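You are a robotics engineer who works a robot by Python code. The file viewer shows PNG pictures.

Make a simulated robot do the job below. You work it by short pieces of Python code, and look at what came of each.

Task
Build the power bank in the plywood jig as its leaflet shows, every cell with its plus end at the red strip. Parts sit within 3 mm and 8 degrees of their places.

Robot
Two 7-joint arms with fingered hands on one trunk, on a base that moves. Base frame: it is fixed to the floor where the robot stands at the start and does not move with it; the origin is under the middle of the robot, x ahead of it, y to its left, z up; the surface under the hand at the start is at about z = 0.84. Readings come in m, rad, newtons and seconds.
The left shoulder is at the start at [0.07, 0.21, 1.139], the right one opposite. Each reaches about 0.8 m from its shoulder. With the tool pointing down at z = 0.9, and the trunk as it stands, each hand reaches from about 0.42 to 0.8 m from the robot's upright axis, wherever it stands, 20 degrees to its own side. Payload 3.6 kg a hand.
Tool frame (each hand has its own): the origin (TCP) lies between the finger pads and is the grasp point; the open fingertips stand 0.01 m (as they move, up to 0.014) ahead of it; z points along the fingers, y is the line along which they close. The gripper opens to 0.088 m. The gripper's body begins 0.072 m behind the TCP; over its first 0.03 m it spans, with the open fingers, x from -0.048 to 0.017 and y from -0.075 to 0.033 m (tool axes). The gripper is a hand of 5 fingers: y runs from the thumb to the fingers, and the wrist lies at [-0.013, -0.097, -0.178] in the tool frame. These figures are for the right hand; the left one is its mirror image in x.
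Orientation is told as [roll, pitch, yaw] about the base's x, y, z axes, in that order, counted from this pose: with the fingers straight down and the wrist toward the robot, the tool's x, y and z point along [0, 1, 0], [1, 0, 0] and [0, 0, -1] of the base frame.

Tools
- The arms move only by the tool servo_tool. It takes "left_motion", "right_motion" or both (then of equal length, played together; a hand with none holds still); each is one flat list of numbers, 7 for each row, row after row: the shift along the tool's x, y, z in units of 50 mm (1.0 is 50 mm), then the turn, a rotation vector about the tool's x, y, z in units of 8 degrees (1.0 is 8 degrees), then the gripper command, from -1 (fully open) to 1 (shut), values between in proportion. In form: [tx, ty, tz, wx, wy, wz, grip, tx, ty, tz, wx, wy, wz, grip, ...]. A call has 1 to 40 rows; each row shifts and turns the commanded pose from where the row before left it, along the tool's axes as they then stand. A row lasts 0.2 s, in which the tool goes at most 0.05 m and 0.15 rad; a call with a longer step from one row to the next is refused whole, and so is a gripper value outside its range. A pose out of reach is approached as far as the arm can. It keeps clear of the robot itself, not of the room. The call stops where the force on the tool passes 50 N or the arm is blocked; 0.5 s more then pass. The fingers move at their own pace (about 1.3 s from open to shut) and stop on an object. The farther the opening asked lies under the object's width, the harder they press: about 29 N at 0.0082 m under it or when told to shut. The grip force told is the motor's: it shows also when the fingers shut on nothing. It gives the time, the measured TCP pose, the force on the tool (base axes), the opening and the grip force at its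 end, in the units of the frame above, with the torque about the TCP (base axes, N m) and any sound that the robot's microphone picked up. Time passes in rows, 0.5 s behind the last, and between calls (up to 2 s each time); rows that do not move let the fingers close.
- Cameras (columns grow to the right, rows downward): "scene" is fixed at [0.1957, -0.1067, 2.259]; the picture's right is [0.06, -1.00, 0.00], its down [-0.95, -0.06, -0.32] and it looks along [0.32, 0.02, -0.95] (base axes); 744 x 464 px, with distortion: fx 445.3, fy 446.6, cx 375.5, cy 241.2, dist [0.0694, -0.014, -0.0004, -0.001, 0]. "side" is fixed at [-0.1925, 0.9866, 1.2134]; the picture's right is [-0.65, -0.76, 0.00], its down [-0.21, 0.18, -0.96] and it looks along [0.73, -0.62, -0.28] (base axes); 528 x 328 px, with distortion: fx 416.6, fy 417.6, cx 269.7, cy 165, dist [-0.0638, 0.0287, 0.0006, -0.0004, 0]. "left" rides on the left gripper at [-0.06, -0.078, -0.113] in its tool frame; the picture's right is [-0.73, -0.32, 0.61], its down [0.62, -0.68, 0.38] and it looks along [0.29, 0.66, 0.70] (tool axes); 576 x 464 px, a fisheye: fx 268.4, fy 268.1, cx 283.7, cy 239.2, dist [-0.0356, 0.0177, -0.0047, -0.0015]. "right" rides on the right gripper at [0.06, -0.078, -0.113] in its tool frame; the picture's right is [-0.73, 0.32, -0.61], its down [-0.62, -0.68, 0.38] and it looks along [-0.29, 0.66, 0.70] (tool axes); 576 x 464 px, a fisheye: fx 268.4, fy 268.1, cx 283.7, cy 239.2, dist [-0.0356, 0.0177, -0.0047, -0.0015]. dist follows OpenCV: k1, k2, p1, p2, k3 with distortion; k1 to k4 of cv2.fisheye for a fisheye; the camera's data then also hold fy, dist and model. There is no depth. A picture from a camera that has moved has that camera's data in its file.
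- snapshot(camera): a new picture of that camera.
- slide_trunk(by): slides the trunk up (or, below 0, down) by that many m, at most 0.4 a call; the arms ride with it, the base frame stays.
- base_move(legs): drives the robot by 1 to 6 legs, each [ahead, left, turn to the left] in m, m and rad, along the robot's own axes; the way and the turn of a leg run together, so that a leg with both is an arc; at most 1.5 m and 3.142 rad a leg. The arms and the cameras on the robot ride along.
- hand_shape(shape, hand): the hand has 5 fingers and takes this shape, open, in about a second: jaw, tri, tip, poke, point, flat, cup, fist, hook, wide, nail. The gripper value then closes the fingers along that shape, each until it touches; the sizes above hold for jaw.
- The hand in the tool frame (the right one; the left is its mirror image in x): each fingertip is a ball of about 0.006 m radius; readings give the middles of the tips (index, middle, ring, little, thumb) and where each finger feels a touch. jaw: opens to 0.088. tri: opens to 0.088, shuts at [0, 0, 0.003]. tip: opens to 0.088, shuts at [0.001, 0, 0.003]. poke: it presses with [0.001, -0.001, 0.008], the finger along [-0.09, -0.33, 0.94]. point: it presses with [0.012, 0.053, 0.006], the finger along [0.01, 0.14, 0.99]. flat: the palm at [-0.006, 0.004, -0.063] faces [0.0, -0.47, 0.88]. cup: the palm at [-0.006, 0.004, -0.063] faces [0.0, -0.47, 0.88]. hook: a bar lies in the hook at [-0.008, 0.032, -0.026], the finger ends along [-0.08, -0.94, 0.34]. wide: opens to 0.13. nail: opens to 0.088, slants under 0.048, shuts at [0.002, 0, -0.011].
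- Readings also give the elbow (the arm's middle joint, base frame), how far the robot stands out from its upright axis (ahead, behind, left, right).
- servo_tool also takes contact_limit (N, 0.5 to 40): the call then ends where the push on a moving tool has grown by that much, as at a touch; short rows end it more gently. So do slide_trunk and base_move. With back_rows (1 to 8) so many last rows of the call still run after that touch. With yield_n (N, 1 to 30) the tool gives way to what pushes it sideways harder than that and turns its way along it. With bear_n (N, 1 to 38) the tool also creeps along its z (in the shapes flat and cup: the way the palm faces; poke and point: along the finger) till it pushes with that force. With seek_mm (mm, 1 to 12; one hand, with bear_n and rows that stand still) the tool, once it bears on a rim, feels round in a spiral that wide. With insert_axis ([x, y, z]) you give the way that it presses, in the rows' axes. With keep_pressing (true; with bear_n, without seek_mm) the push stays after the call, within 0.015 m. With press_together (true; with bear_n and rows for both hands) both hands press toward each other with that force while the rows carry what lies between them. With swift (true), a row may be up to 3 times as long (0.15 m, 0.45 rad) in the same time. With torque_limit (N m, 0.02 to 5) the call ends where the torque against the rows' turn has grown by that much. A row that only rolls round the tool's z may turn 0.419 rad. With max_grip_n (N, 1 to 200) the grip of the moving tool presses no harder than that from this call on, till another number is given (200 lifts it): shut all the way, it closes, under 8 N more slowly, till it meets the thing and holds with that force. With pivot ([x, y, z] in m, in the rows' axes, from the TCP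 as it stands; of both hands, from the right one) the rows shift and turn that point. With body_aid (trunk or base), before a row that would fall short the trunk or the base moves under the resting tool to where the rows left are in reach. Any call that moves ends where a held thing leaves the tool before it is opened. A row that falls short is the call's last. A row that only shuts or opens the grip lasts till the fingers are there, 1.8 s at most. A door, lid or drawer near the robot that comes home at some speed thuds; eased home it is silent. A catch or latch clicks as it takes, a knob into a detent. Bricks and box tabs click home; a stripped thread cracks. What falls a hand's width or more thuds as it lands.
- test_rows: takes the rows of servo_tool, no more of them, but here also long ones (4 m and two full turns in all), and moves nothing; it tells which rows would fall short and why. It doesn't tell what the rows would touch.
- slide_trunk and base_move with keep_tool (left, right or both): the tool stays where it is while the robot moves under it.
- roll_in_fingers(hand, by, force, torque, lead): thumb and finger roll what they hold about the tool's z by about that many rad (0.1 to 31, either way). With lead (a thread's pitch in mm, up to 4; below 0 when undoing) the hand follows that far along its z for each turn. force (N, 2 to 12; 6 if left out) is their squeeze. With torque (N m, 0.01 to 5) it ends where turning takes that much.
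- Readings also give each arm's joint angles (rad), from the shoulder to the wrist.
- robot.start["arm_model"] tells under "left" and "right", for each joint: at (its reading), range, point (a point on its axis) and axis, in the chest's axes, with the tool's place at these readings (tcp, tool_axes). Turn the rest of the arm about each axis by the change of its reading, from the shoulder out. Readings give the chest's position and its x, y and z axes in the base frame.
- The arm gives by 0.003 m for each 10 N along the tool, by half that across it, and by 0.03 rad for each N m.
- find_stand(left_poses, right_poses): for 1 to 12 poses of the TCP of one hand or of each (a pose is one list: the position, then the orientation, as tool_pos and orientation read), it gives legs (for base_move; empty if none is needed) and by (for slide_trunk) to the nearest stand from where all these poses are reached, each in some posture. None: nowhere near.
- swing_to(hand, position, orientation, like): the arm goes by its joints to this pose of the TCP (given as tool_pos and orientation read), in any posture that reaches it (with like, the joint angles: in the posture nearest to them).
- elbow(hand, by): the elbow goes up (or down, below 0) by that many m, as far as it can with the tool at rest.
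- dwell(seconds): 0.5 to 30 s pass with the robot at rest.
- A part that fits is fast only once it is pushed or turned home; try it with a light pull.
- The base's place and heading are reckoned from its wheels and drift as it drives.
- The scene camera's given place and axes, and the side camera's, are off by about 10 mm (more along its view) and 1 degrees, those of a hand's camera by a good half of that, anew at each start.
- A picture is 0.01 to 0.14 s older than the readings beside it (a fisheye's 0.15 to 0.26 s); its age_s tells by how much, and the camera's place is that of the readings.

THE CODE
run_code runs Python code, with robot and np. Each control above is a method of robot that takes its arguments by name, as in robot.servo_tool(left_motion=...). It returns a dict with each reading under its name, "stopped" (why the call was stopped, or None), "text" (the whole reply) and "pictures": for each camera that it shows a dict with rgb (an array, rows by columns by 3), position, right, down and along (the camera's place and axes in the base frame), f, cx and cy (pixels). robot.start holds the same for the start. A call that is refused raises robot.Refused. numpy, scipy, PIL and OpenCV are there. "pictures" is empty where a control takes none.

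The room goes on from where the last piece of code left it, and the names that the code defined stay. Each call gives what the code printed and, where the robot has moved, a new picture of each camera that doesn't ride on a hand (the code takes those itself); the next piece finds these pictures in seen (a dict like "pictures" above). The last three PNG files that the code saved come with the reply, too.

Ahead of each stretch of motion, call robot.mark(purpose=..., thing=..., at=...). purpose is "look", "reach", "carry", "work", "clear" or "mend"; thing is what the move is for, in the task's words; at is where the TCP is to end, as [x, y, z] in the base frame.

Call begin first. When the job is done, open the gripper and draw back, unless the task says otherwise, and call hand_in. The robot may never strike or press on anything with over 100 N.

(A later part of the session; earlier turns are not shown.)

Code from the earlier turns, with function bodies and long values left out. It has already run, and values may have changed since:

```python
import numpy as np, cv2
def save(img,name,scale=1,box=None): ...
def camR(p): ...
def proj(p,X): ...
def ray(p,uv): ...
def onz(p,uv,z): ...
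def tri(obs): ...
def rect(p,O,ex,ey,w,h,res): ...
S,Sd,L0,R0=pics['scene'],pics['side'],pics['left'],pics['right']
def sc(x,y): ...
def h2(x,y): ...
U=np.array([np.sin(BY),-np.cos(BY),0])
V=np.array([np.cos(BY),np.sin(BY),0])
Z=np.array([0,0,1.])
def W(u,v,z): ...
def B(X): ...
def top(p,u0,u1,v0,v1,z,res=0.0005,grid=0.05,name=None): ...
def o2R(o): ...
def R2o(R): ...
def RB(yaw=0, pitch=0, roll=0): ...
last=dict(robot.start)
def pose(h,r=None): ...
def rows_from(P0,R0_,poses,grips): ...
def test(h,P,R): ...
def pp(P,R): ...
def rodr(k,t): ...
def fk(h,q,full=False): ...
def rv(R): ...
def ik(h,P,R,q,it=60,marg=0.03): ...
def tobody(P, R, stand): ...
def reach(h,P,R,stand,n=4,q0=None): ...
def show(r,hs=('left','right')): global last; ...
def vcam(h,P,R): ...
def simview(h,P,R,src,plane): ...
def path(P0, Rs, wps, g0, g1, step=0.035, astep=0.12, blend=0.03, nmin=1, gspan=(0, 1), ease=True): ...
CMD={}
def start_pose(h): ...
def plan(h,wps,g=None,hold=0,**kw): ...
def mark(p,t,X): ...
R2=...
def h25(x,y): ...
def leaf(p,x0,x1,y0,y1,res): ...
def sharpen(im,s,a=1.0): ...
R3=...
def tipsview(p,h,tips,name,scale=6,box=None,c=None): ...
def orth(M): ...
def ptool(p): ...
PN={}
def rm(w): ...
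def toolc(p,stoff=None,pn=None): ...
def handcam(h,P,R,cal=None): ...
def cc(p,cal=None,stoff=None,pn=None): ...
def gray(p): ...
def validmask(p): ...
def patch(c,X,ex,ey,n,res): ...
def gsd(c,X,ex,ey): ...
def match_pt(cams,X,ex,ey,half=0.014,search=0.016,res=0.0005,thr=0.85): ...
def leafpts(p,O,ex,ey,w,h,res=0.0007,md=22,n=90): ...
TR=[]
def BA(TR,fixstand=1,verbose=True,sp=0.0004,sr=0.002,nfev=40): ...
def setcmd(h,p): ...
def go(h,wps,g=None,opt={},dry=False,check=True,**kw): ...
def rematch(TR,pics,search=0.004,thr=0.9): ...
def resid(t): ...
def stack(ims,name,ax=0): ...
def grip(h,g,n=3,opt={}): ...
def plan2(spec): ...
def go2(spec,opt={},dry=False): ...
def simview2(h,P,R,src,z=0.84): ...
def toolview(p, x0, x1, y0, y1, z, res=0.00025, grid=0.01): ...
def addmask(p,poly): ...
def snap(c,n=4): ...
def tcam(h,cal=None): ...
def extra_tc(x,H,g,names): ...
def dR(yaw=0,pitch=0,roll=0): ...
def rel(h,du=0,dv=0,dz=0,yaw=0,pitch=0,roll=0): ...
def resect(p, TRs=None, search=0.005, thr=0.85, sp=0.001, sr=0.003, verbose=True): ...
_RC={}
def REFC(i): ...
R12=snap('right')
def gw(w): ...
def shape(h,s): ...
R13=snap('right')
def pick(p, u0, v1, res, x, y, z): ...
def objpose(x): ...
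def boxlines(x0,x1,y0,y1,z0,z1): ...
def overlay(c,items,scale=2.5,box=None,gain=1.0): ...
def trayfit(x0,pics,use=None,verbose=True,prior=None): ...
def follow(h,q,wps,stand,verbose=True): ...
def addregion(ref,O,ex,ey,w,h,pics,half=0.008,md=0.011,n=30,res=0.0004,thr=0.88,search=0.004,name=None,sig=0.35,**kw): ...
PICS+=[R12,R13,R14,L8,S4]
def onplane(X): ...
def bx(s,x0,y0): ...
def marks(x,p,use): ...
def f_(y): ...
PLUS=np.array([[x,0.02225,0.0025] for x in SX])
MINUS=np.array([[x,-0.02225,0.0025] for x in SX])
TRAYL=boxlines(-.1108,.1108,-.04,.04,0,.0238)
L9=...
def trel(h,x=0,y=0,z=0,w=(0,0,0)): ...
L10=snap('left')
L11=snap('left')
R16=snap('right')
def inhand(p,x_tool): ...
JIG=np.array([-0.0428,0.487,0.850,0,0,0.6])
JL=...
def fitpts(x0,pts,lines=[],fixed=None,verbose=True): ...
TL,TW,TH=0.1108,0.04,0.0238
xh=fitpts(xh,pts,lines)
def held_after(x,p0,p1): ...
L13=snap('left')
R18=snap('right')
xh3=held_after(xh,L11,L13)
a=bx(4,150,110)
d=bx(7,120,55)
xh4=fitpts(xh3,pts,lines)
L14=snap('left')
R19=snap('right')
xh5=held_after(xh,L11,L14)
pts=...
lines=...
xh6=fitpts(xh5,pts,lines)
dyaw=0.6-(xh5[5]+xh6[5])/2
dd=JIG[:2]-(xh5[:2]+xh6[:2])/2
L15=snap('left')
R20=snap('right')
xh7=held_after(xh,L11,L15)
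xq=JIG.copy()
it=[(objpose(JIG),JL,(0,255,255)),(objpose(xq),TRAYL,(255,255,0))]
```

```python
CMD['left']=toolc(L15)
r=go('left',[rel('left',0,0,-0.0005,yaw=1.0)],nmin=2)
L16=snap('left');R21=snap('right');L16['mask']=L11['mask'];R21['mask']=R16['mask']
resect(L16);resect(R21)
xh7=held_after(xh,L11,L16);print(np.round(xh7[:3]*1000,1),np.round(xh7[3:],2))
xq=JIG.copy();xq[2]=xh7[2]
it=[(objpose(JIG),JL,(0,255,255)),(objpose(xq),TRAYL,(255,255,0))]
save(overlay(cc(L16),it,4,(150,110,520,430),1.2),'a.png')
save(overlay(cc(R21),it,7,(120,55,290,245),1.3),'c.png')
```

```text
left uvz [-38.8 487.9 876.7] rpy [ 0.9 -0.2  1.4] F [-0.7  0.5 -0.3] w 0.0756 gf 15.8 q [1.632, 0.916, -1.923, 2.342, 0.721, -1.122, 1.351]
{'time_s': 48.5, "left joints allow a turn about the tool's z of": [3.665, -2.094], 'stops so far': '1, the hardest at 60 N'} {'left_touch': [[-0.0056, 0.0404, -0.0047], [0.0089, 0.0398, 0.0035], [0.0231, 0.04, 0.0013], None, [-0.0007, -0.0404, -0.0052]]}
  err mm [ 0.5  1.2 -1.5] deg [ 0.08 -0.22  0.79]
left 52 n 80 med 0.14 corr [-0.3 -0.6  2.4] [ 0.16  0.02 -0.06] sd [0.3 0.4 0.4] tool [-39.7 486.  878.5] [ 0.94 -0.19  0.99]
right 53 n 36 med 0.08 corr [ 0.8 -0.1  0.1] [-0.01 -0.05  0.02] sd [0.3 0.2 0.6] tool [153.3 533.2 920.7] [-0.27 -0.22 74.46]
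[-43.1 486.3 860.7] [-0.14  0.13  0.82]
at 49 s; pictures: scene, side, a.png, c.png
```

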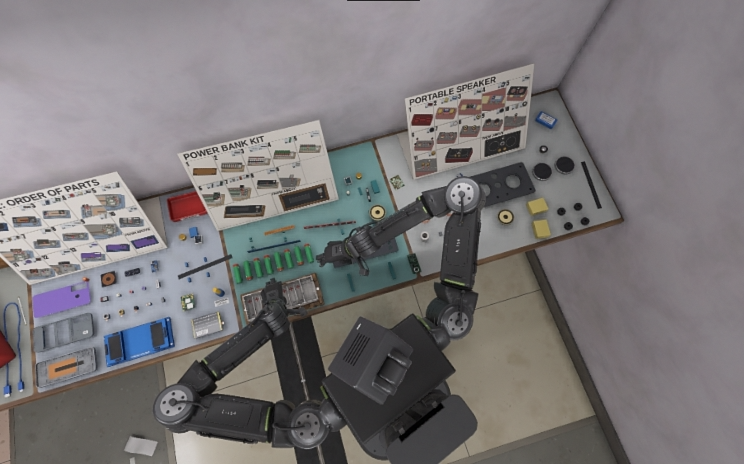

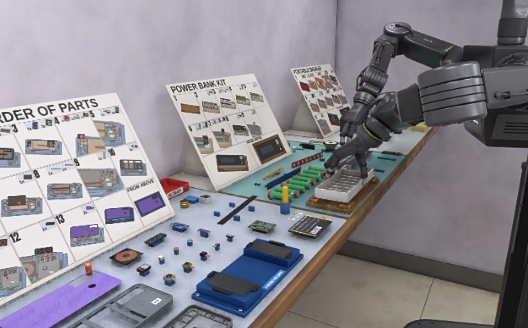

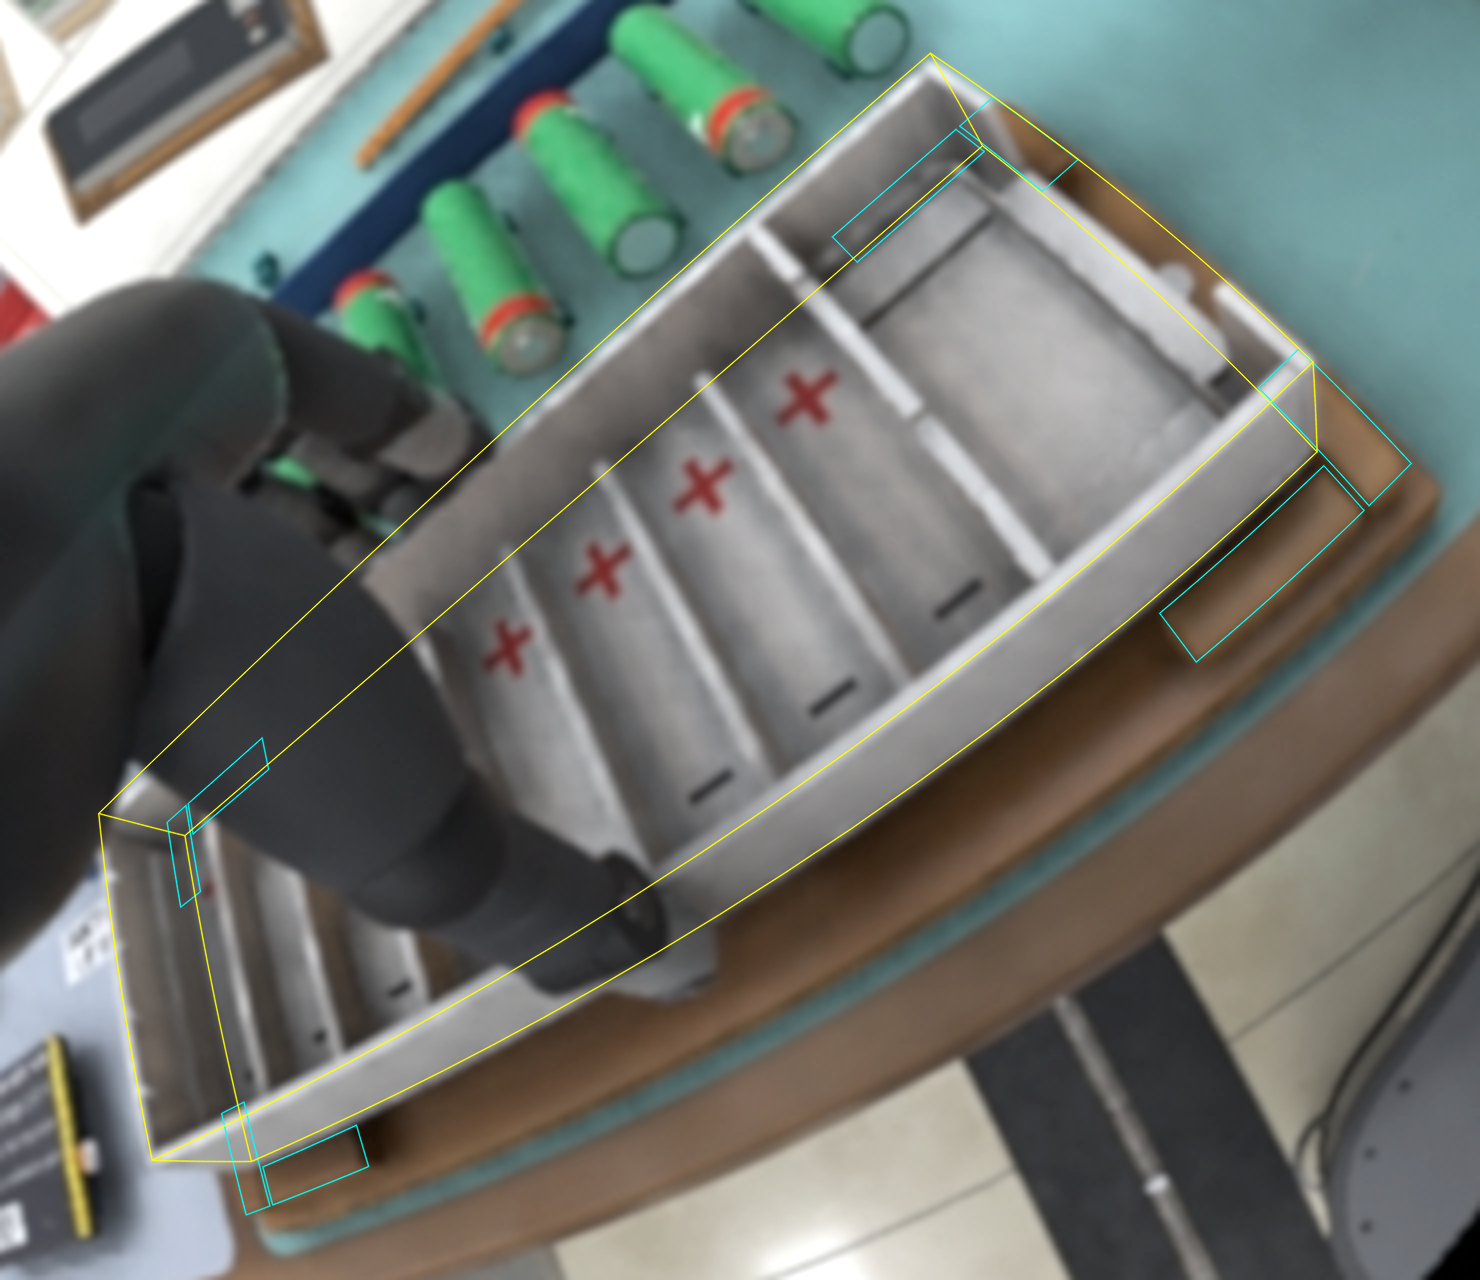

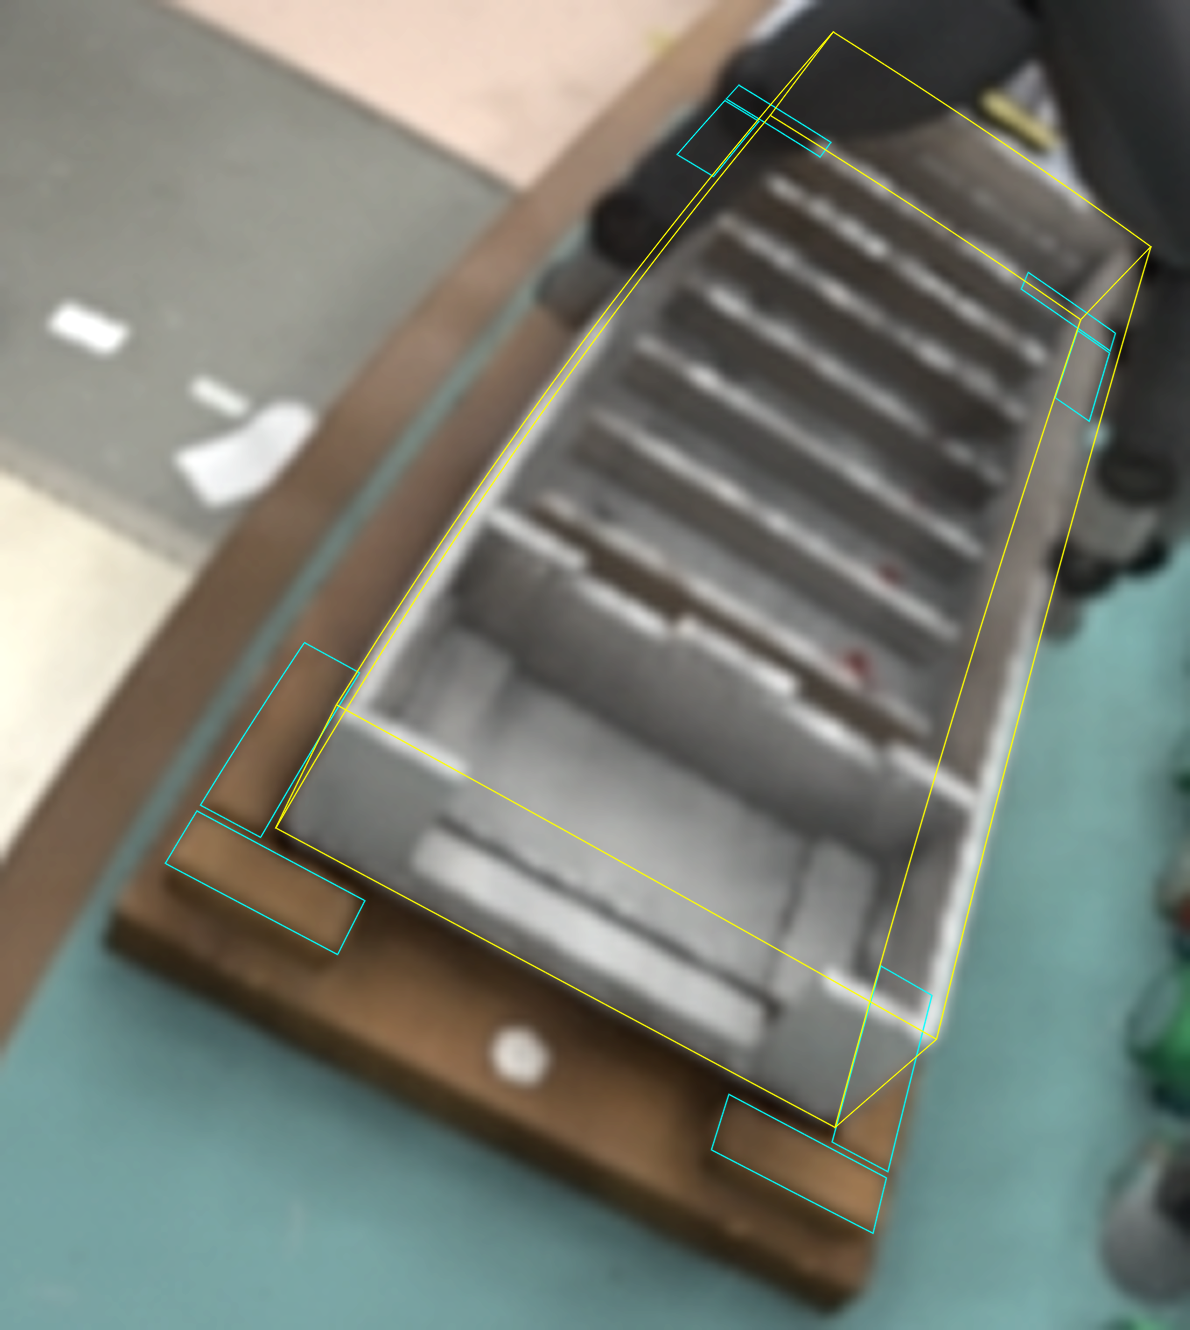

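```python
CMD['left']=toolc(L16)
r=go('left',[rel('left',0.0002,0.0004,-0.015)],step=0.0015,ease=False,opt=dict(contact_limit=3))
L17=snap('left');R22=snap('right');L17['mask']=L11['mask'];R22['mask']=R16['mask']
resect(L17);resect(R22)
xh8=held_after(xh,L11,L17);print(np.round(xh8[:3]*1000,1),np.round(xh8[3:],2))
it=[(objpose(JIG),JL,(0,255,255)),(objpose(JIG),TRAYL,(255,255,0))]
save(overlay(cc(L17),it,4,(150,110,520,430),1.2),'a.png')
save(overlay(cc(R22),it,7,(120,55,290,245),1.3),'c.png')
```

```text
STOPPED stopped in row 10 (left hand): the force on the tool changed by as much as was asked; the commanded pose now lies on the row's line, as far along as the tool got
left uvz [-37.8 489.6 867.6] rpy [ 0.9 -0.5  1.1] F [-1.3  2.8  0.1] w 0.0781 gf 16.7 q [1.602, 0.916, -1.929, 2.337, 0.681, -1.114, 1.36]
{'time_s': 51.0, "left joints allow a turn about the tool's z of": [0.698, -2.094], 'heard': 'snap', 'stops so far': '1, the hardest at 60 N', 'stopped in row 10 (left hand)': "the force on the tool changed by as much as was asked; the commanded pose now lies on the row's line, as far along as the tool got"} {'left_touch': [[-0.0046, 0.0403, -0.0052], [0.0091, 0.0396, 0.0032], [0.0236, 0.0401, 0.0004], None, [0.0, -0.0396, -0.0057]]}
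  err mm [1.7 3.2 4.1] deg [ 0.27 -0.08  0.15]
left 54 n 75 med 0.15 corr [0.2 0.2 1.5] [-0.09  0.11 -0.04] sd [0.3 0.4 0.4] tool [-39.2 486.8 868.8] [ 0.89 -0.37  1.01]
right 55 n 36 med 0.08 corr [ 0.9  0.1 -0. ] [-0.04 -0.06  0.  ] sd [0.3 0.2 0.6] tool [153.2 533.7 920.5] [-0.22 -0.19 74.44]
[-42.6 487.2 851. ] [0.04 0.08 0.84]
at 51 s; pictures: scene, side, a.png, c.png
```

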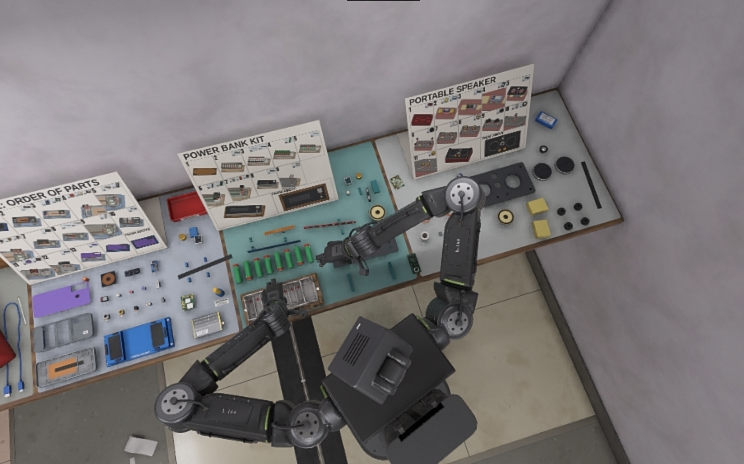

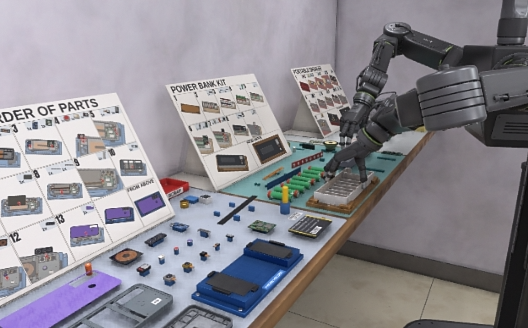

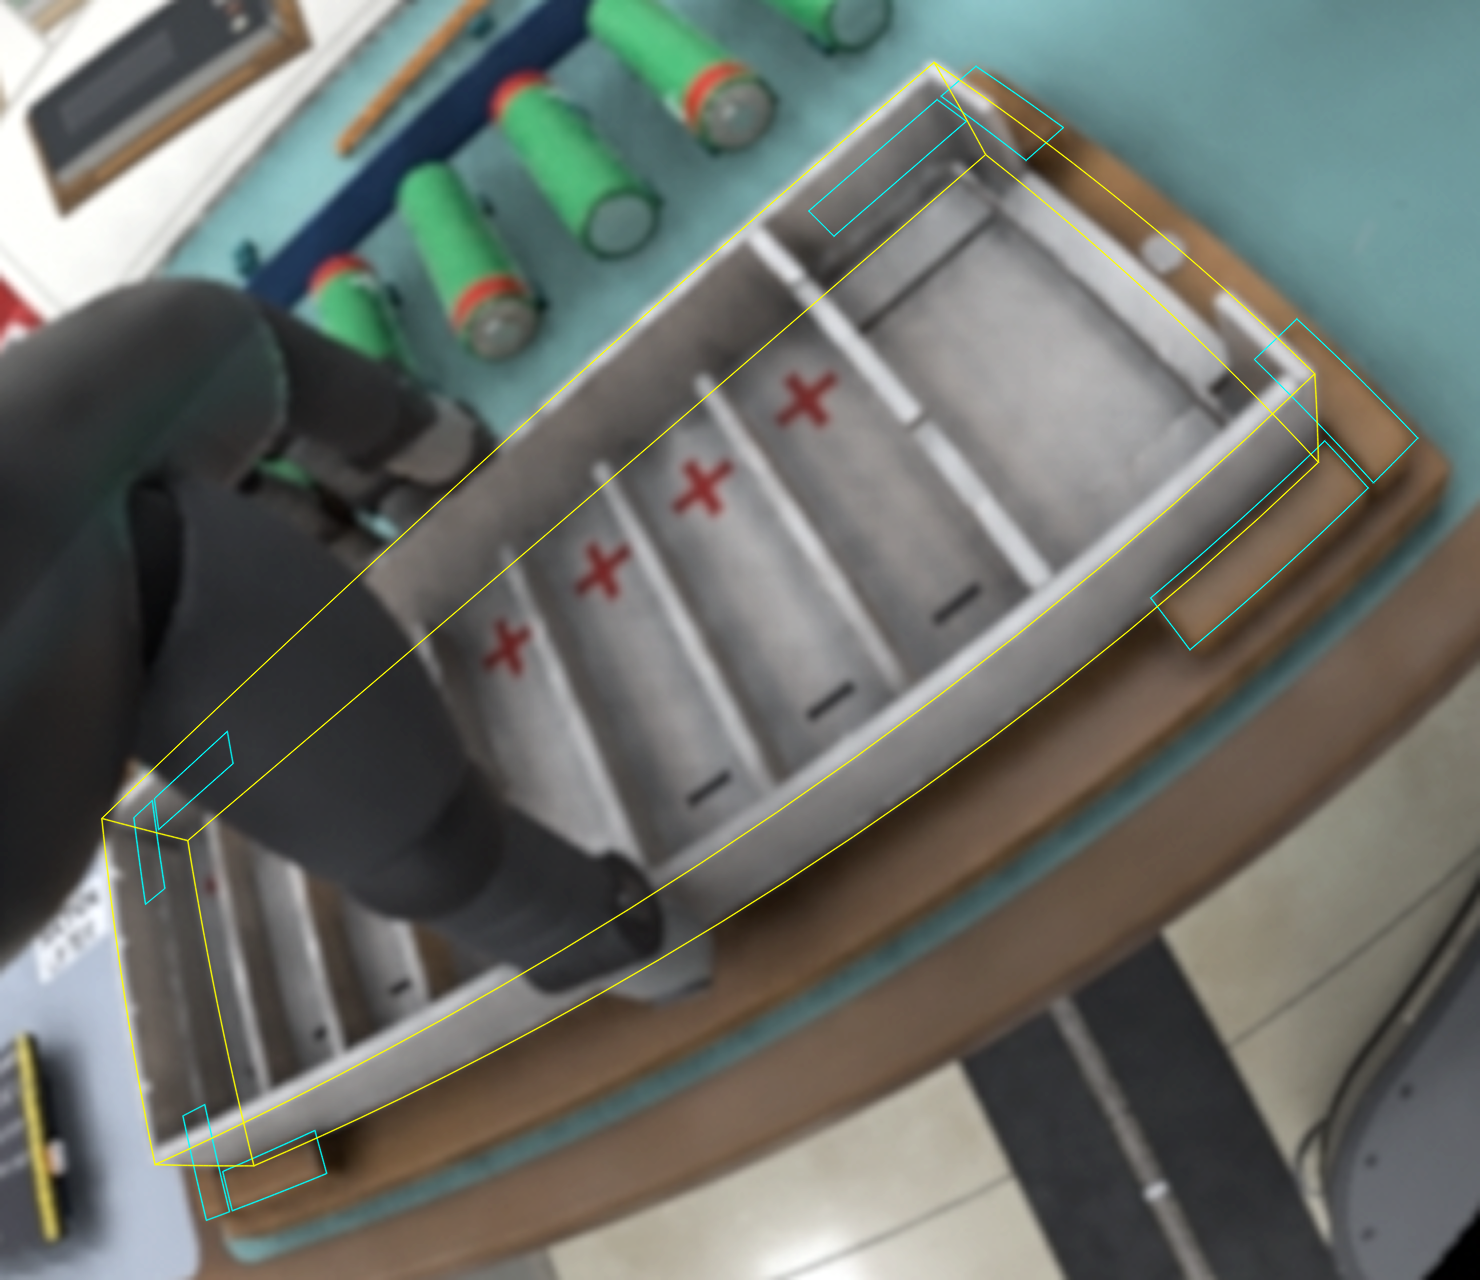

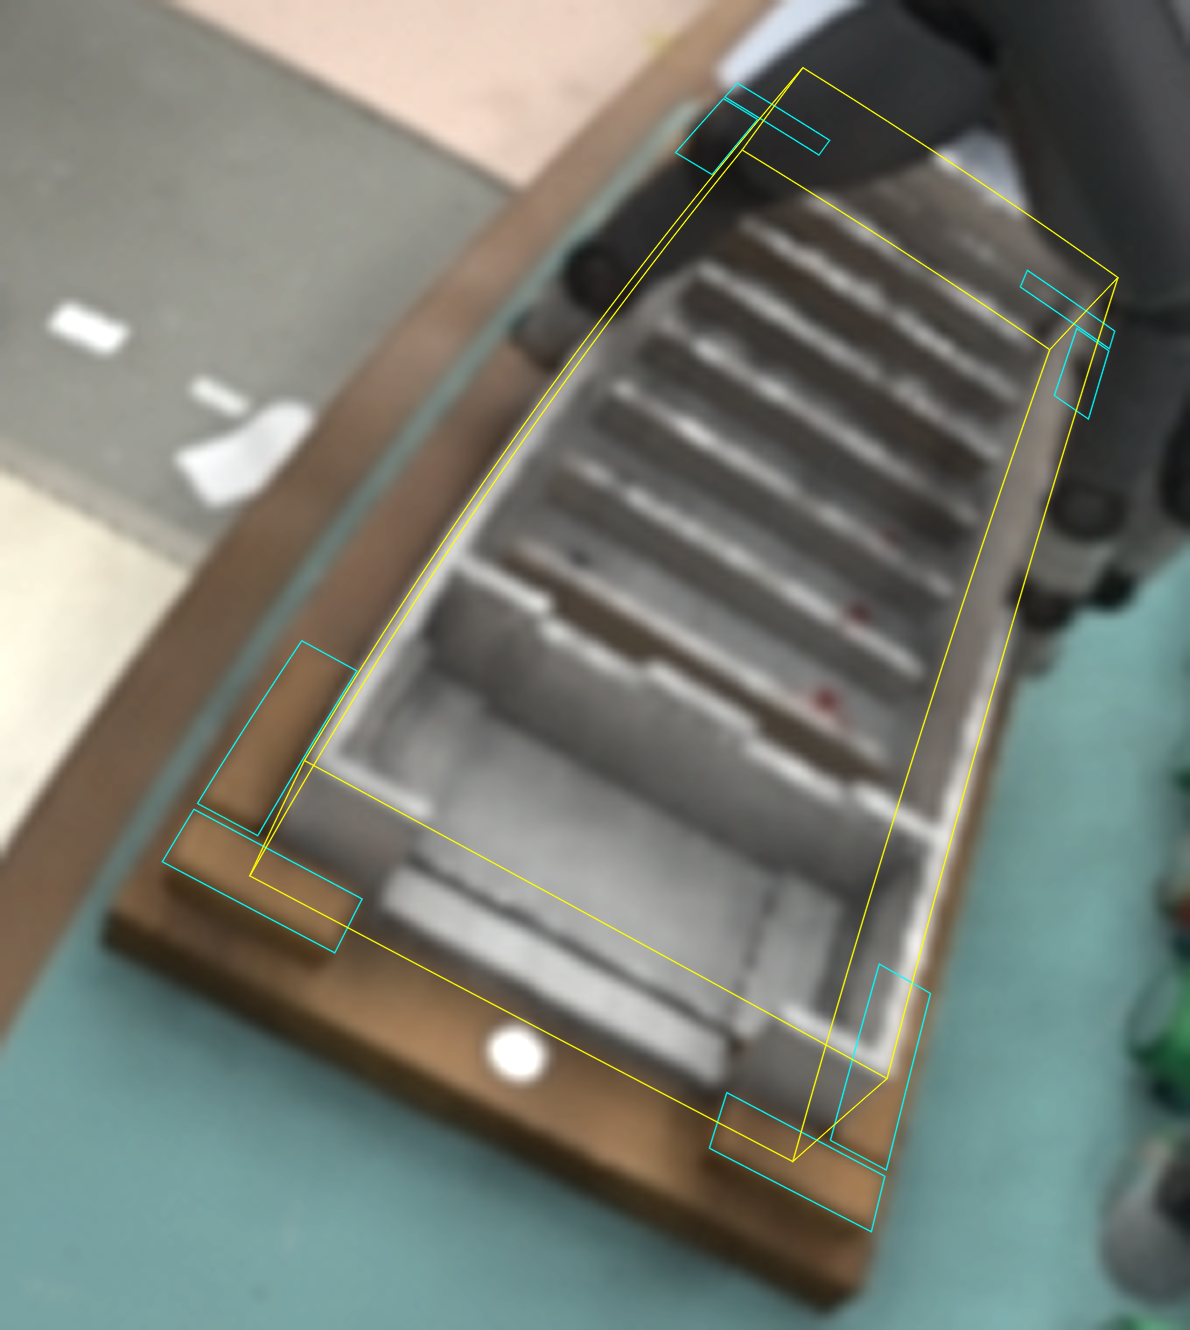

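```python
TRAY=np.array([-0.0426,0.4872,0.8505,0,0,0.7])
mark('clear','the tray',W(-0.035,0.52,0.92))
CMD['left']=toolc(L17)
r=grip('left',1-2*0.098/0.13,1)
if 'left_touch' not in r:
    P0,Rr=CMD['left']
    r=go('left',[(P0+[0,0,0.035],Rr),(W(-0.035,0.53,0.92),RB(-1))],step=0.02)
    L18=snap('left');R23=snap('right');S5=snap('scene')
    save(L18['rgb'],'a.png',2.5);save(R23['rgb'],'b.png',2.5)
```

```text
left uvz [-39.4 487.4 867. ] rpy [ 0.9 -0.2  1.3] F [ 1.6  1.  -0.3] w 0.0986 gf 0.0 q [1.604, 0.915, -1.929, 2.334, 0.688, -1.115, 1.358]
{'time_s': 52.7, "left joints allow a turn about the tool's z of": [0.698, -2.094], 'stops so far': '1, the hardest at 60 N'} {'left_mean force': [0.74, 0.63, 0.18], 'right_mean force': [0.06, 0.02, 0.16]}
  tips [[-0.0057, 0.0552, -0.0006], [0.0092, 0.0553, -0.0002], [0.0232, 0.0551, -0.0032], [0.0357, 0.0532, -0.0189], [-0.0001, -0.0556, -0.0015]]
left uvz [-33.5 530.  917. ] rpy [ 0.3 -0.1 -0.2] F [ 0.1  0.7 -0.6] w 0.0985 gf 0.1 q [1.703, 0.841, -1.862, 2.203, 0.906, -1.073, 1.229]
{'time_s': 55.5, "left joints allow a turn about the tool's z of": [2.443, -2.269], 'stops so far': '1, the hardest at 60 N'} {}
  err mm [ 1.5  0.  -3. ] deg [0.12 0.29 0.82]
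at 55 s; pictures: scene, side, a.png, b.png
```

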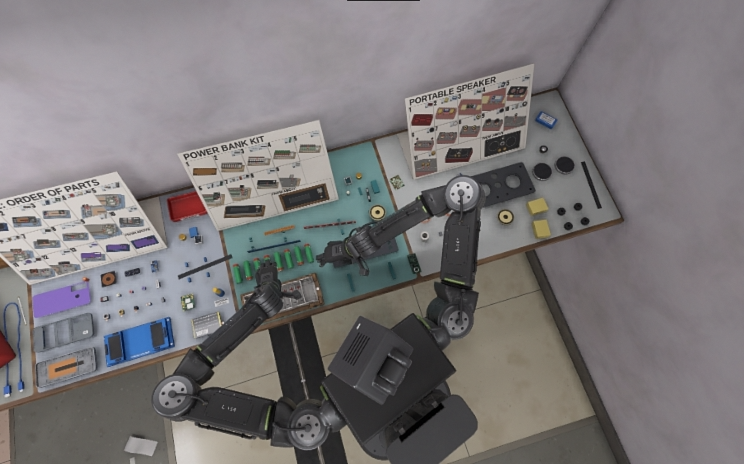

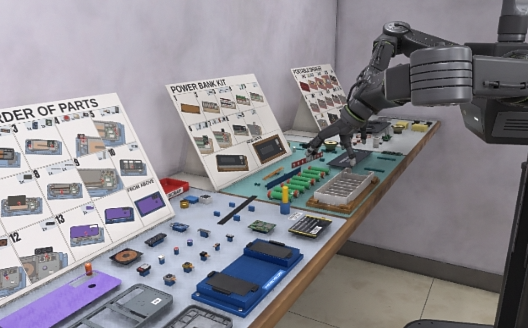

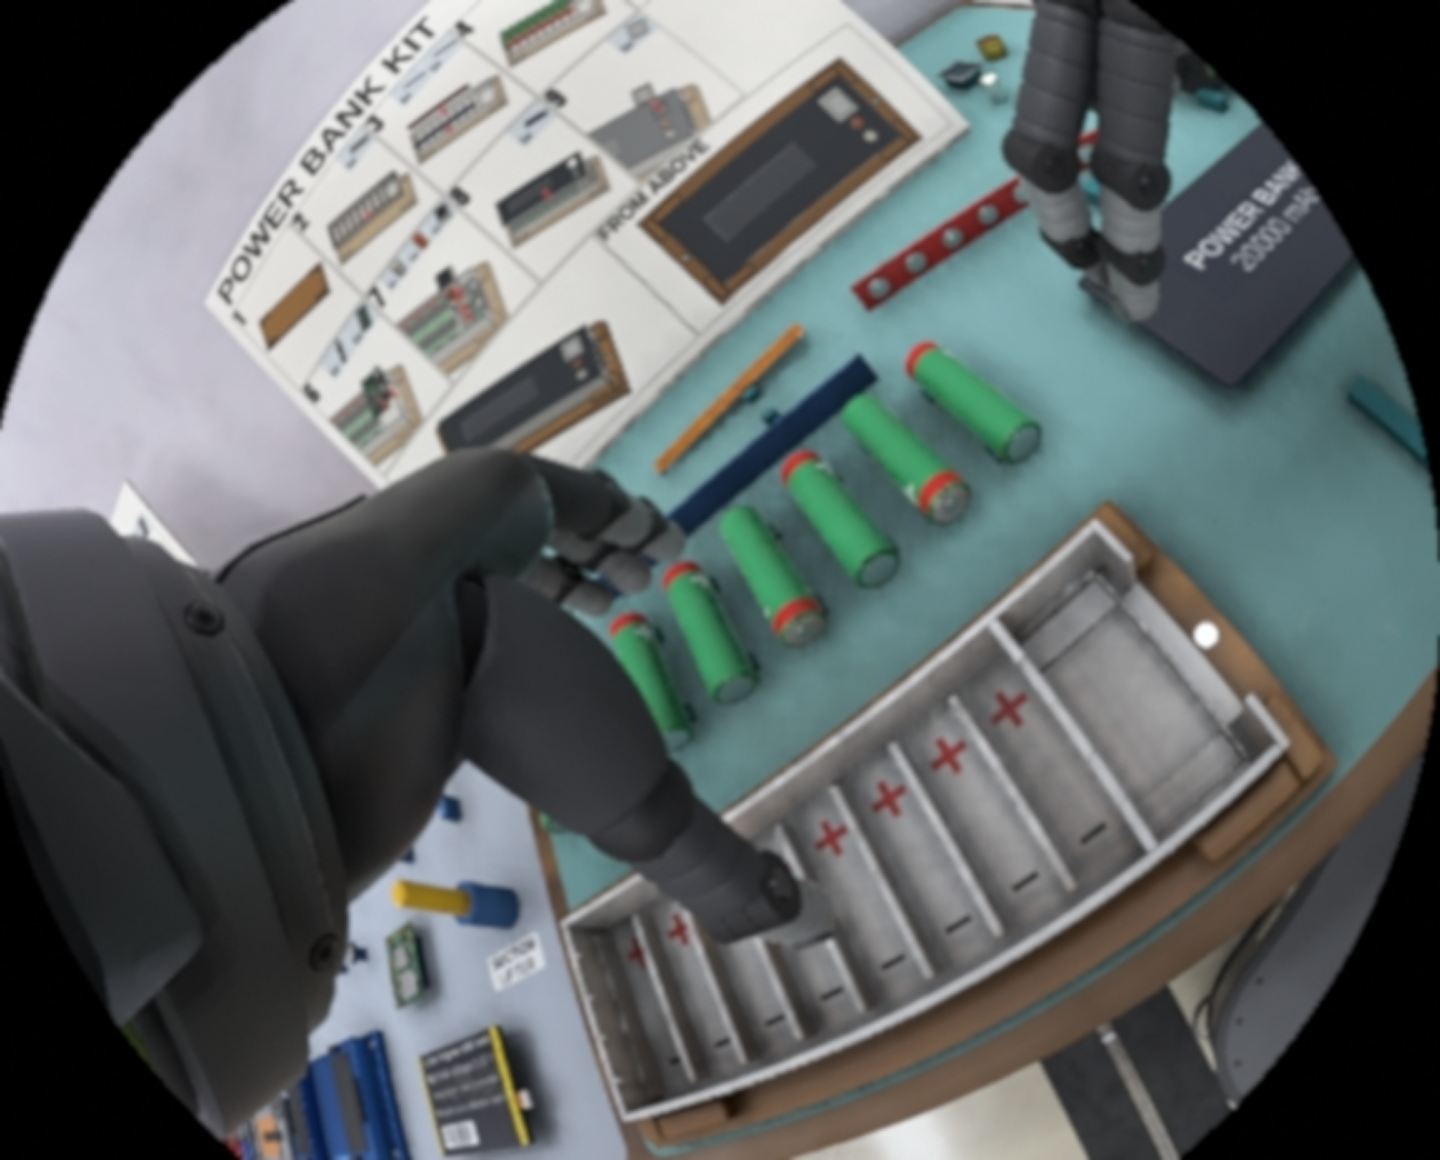

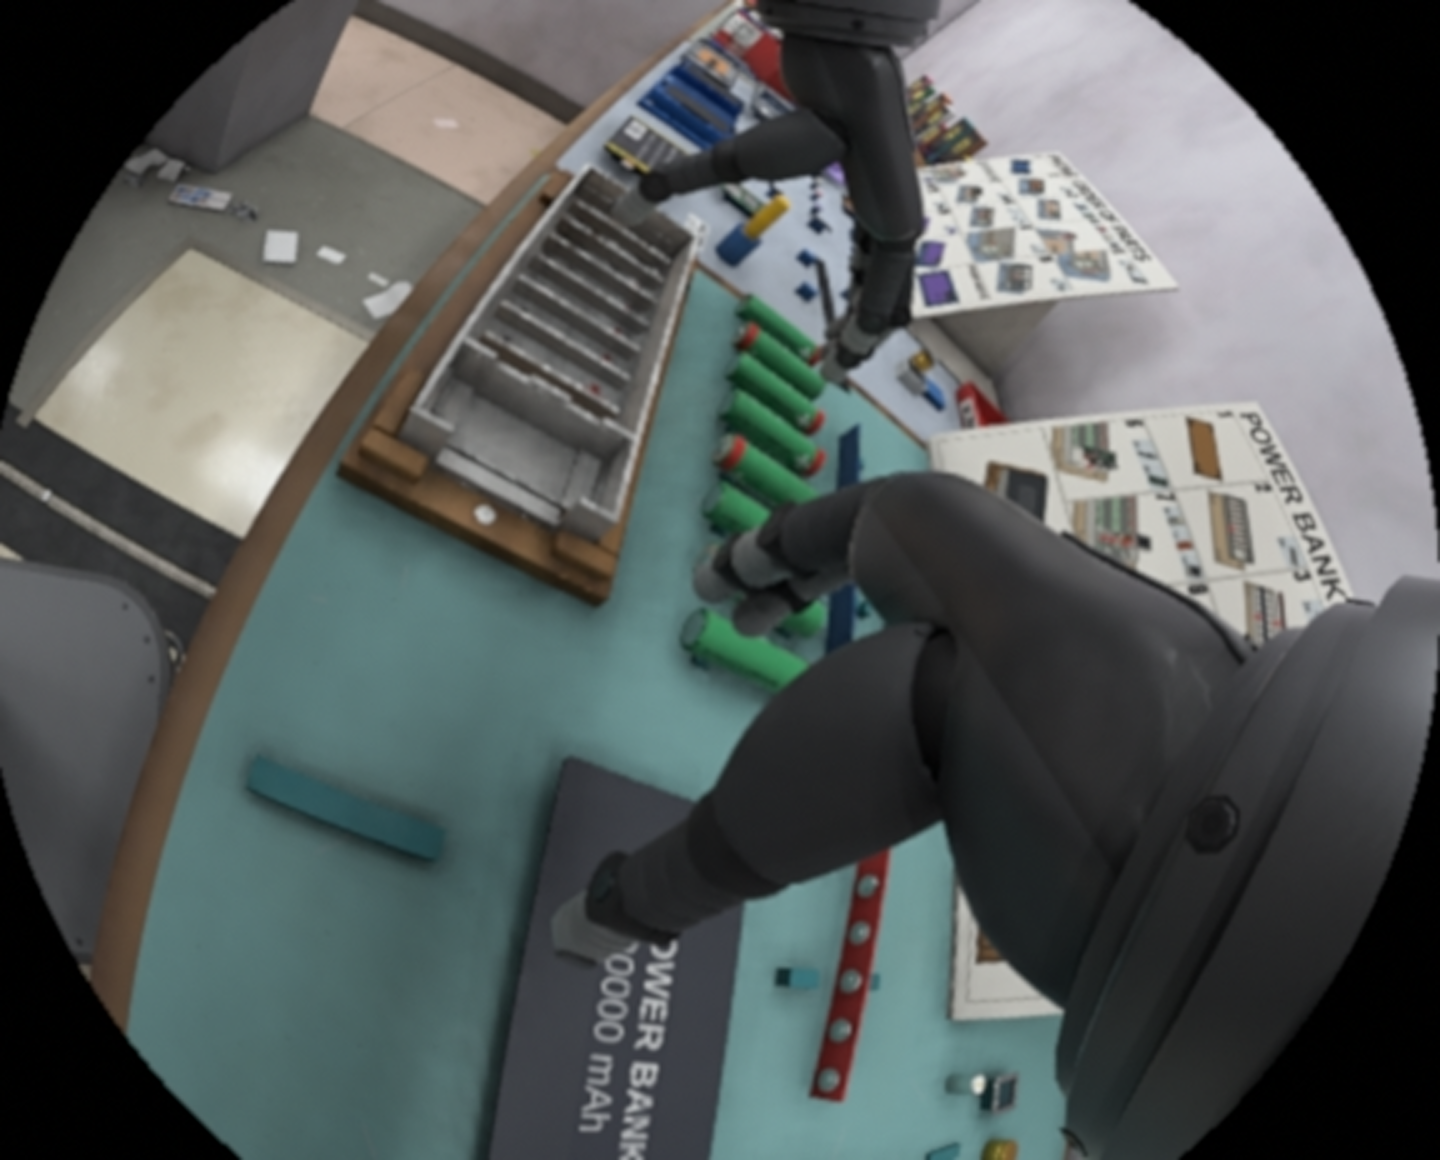

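```python
addmask(L18,[(1020,0),(1190,0),(1180,330),(1000,200)]);addmask(R23,[(600,200),(760,0),(940,0),(930,260),(830,390)])
L17['mask']=validmask({'cam':'left'}).copy()
resect(L18);resect(R23)
PICS+=[L9,L11,L17,L18,R23,S5]
cams=[cc(p) for p in (L17,L18,S5)];O,R=objpose(TRAY)
for nm,PT in (('+',PLUS),('-',MINUS)):
    for i,q in enumerate(PT):
        X=O+R@q;o=match_pt(cams[:2],X,U,V,half=0.0065,search=0.003,thr=0.8)
        if o:TR.append(dict(X=X,obs=o,axes=(U,V),half=0.0065,sig=0.35,name=nm+str(i),since=51,until=1e9,z=(0.853,0.001)));print(nm,i,end=' ')
for t in TR:
    if t.get('until')==12: t['until']=11.5
rematch(TR,PICS,search=0.003,thr=0.88);BA(TR,sp=0.0009,sr=0.004);_RC.clear()
print({i:np.round(np.r_[B(PN[i][:3])*1000,np.degrees(PN[i][3:])],1).tolist() for i in [p['id'] for p in PICS if p['id'] in PN]})
for t in TR:
    if isinstance(t.get('name'),str): print(t['name'],np.round(R.T@(t['X']-O)*1000,1),resid(t))
stack([top(cc(p),-0.165,0.085,0.435,0.54,z,0.00018,grid=0.01) for p,z in ((L18,0.8743),(L18,0.862),(L18,0.853))],'a.png')
```

```text
left 56 n 115 med 0.14 corr [-0.2  1.8  2. ] [0.08 0.07 0.06] sd [0.1 0.1 0.1] tool [-35.6 530.3 918.6] [ 0.3  -0.19 -0.4 ]
right 57 n 36 med 0.08 corr [0.8 0.1 0.3] [ 0.05 -0.05  0.03] sd [0.2 0.2 0.3] tool [153.4 533.4 920.9] [-0.27 -0.23 74.45]
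+ 6 + 7 - 6 left [-2.5 -8.  -7.6] +- [0.6 0.6 0.7] [ 0.11  0.44 -0.36] +- [0.1  0.1  0.12]
right [-4.   5.  -6.3] +- [0.6 0.4 0.5] [ 0.38 -0.67 -0.09] +- [0.1 0.1 0.1]
scene [-0.4 -1.4 12.8] +- [2.8 2.6 1.9] [-0.13  0.76  0.25] +- [0.1  0.11 0.08]
side [ 0.7  2.9 -2.2] +- [1.6 1.6 1.8] [0.62 0.28 0.32] +- [0.09 0.09 0.08]
it 9 stands {0: [-3.3, -0.3, 3.5], 2: [-3.5, 1.6, -3.9]} med px {0: 0.1, 1: 0.13, 2: 0.07, 3: 0.16, 4: 0.1, 5: 0.17, 9: 0.08, 10: 0.1, 13: 0.11, 14: 0.1, 17: 0.11, 20: 0.05, 21: 0.07, 26: 0.05, 29: 0.07, 33: 0.08, 34: 0.07, 35: 0.06, 37: 0.09, 40: 0.07, 54: 0.05, 56: 0.07, 57: 0.07, 58: 0.06}
{9: [0.2, 0.2, 1.0, 0.0, -0.2, 0.0], 0: [1.5, 1.1, -0.4, 0.1, 0.0, -0.0], 4: [-0.5, -0.4, -0.4, -0.1, 0.1, 0.1], 5: [-0.7, -0.8, 1.2, -0.0, 0.1, -0.1], 13: [-1.8, -1.0, -0.4, 0.2, 0.0, 0.0], 10: [-0.2, -0.3, -0.0, -0.1, -0.0, -0.1], 1: [0.9, 0.8, -0.5, -0.1, 0.1, -0.1], 14: [1.1, -0.0, 0.7, -0.0, -0.0, -0.1], 17: [-0.1, 0.6, -0.4, 0.0, -0.1, 0.0], 20: [1.2, 1.5, -0.2, -0.1, -0.1, -0.1], 21: [-0.7, -0.6, -0.3, 0.0, 0.2, 0.2], 26: [-0.7, -1.1, -0.9, 0.1, 0.0, -0.0], 29: [-0.8, -1.5, -0.5, -0.2, 0.1, 0.3], 33: [0.4, -0.1, -0.1, 0.1, -0.1, -0.1], 34: [0.1, 1.3, -0.8, 0.1, -0.0, 0.2], 37: [-0.0, -0.2, -0.1, 0.1, -0.1, 0.1], 40: [-0.4, -1.6, 0.8, 0.1, -0.3, -0.4], 54: [0.4, 0.3, 0.1, 0.0, 0.0, 0.1], 56: [-0.3, 1.8, 1.1, 0.1, -0.0, 0.2], 57: [0.7, 0.1, 0.3, -0.0, -0.1, 0.0]}
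+6 [37.7 22.3  2.6] [(56, 0.0), (54, 0.0)]
+7 [60.  22.3  2.5] [(56, 0.0), (54, 0.0)]
-6 [ 38.2 -22.3   2.6] [(54, 0.1), (56, 0.1)]
at 55 s; pictures: a.png
```

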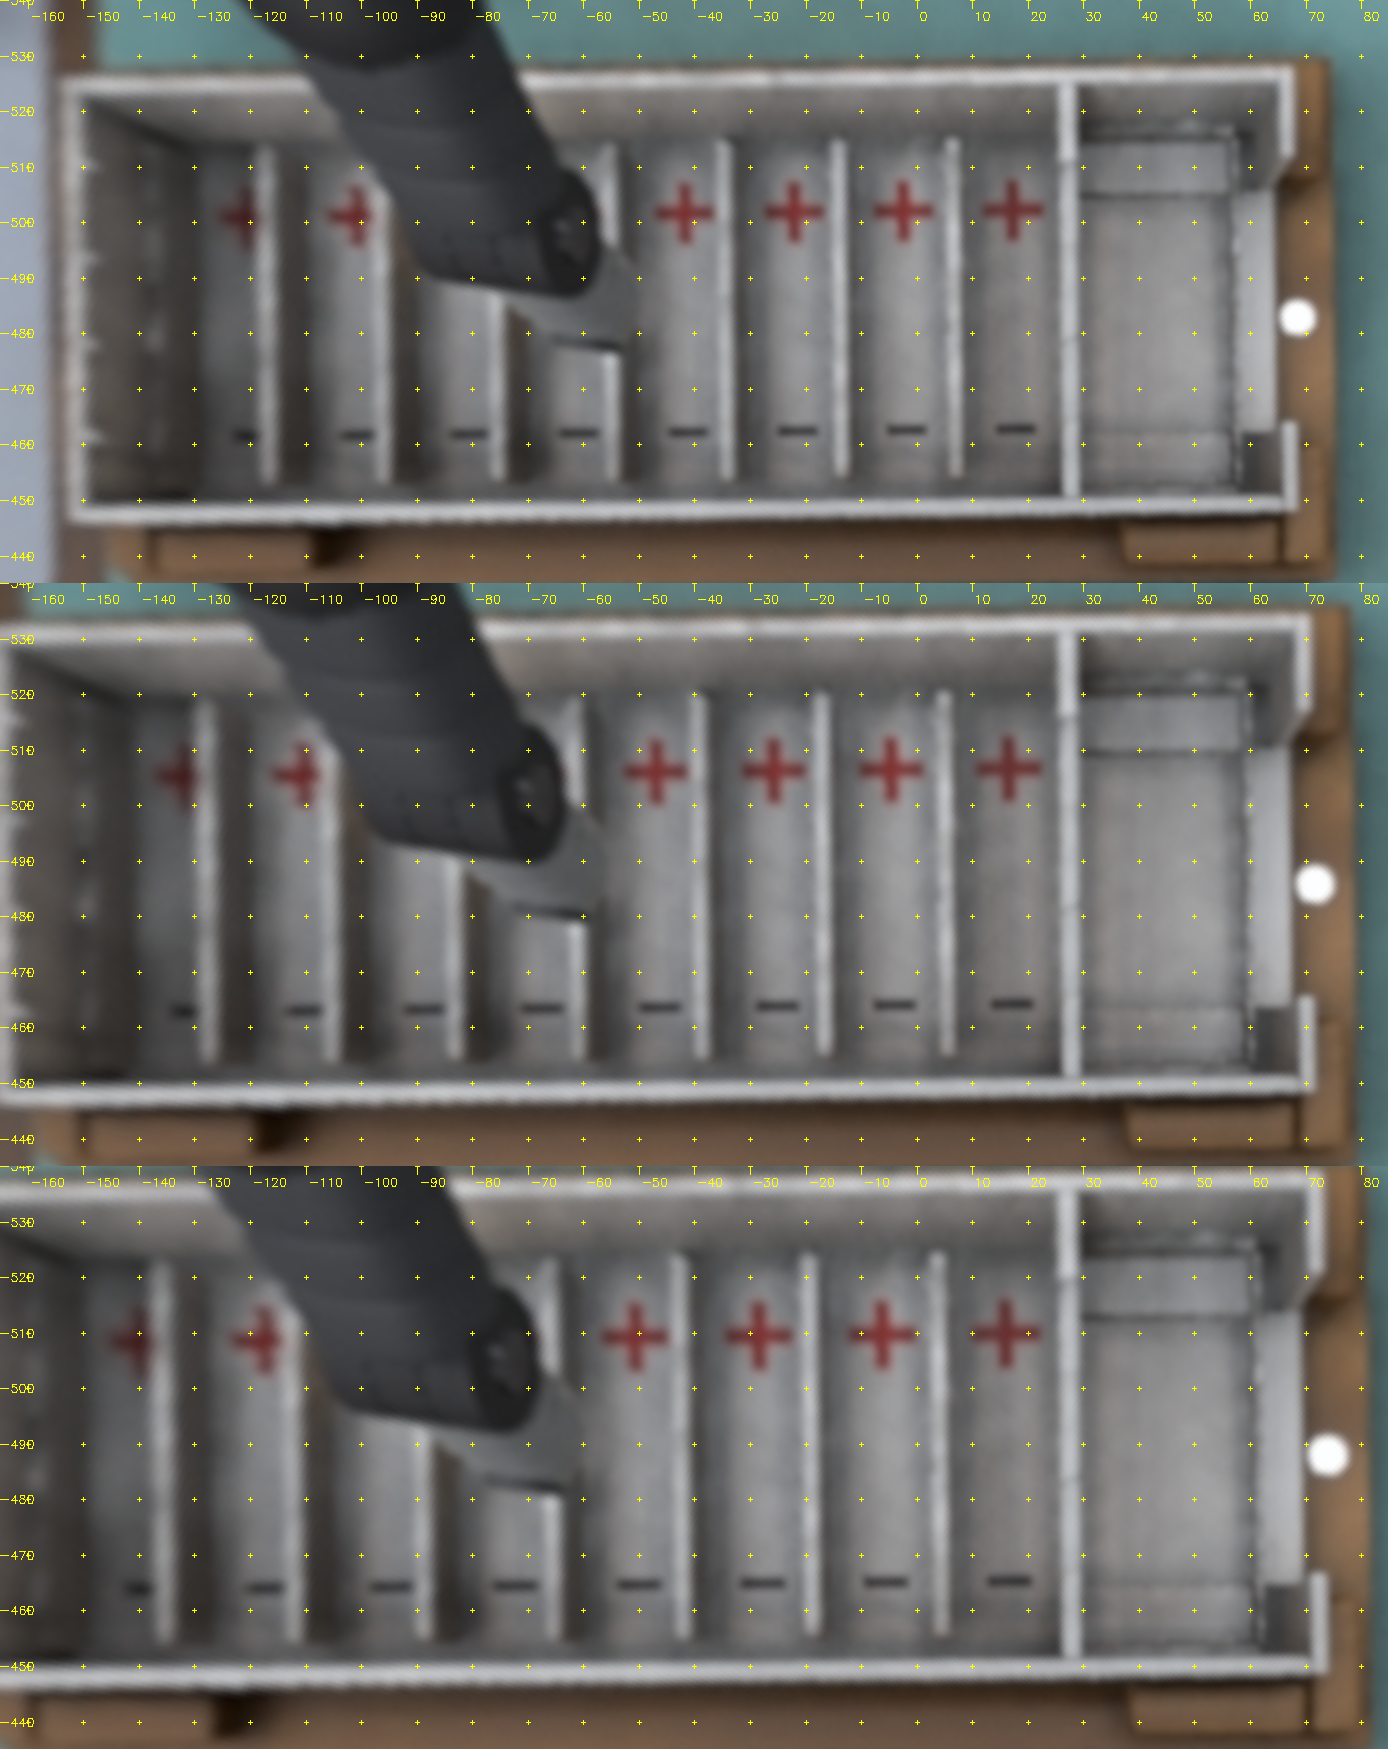

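```python
TRAY=np.array([-0.0427,0.487,0.8505,0,0,0.57])
def vview(c,cu,cv_,yaw,s0,s1,z0,z1,res=0.00015,grid=0.005,off=0):
    ex=np.cos(np.radians(yaw))*U+np.sin(np.radians(yaw))*V;ey=np.cross(Z,ex)
    im=rect(c,W(cu,cv_,z1)+ex*s0+ey*off,ex,-Z,s1-s0,z1-z0,res).copy()
    for s in np.arange(np.ceil(s0/grid)*grid,s1,grid):
        i=int(round((s-s0)/res))
        if round(s/grid)%2==0:cv2.putText(im,'%.0f'%(s*1000),(i+2,12),0,0.35,(255,255,0),1)
        for z in np.arange(np.ceil(z0/grid)*grid,z1,grid):cv2.drawMarker(im,(i,int(round((z1-z)/res))),(255,255,0),0,4,1)
    for z in np.arange(np.ceil(z0/grid)*grid,z1,grid):cv2.putText(im,'%.0f'%(z*1000),(2,int(round((z1-z)/res))),0,0.35,(255,255,0),1)
    return im
stack([vview(cc(p),-0.0275,0.669,-3.5,-0.1,0.1,0.833,0.865,off=-0.0008) for p in (L18,L11,R12,R13,R23)]+[top(cc(R2),-0.1275,0.0725,0.655,0.685,0.857,0.00015,grid=0.01)[:,:1333]],'a.png')
stack([vview(cc(p),0.1695,0.6905,-9.1,-0.1,0.1,0.833,0.865,off=-0.0008) for p in (L18,L10,L9,R23,R0)]+[top(cc(R3),0.0695,0.2695,0.67,0.71,0.857,0.00015,grid=0.01)[:,:1333]],'b.png')
```

```text
at 55 s; pictures: a.png, b.png
```

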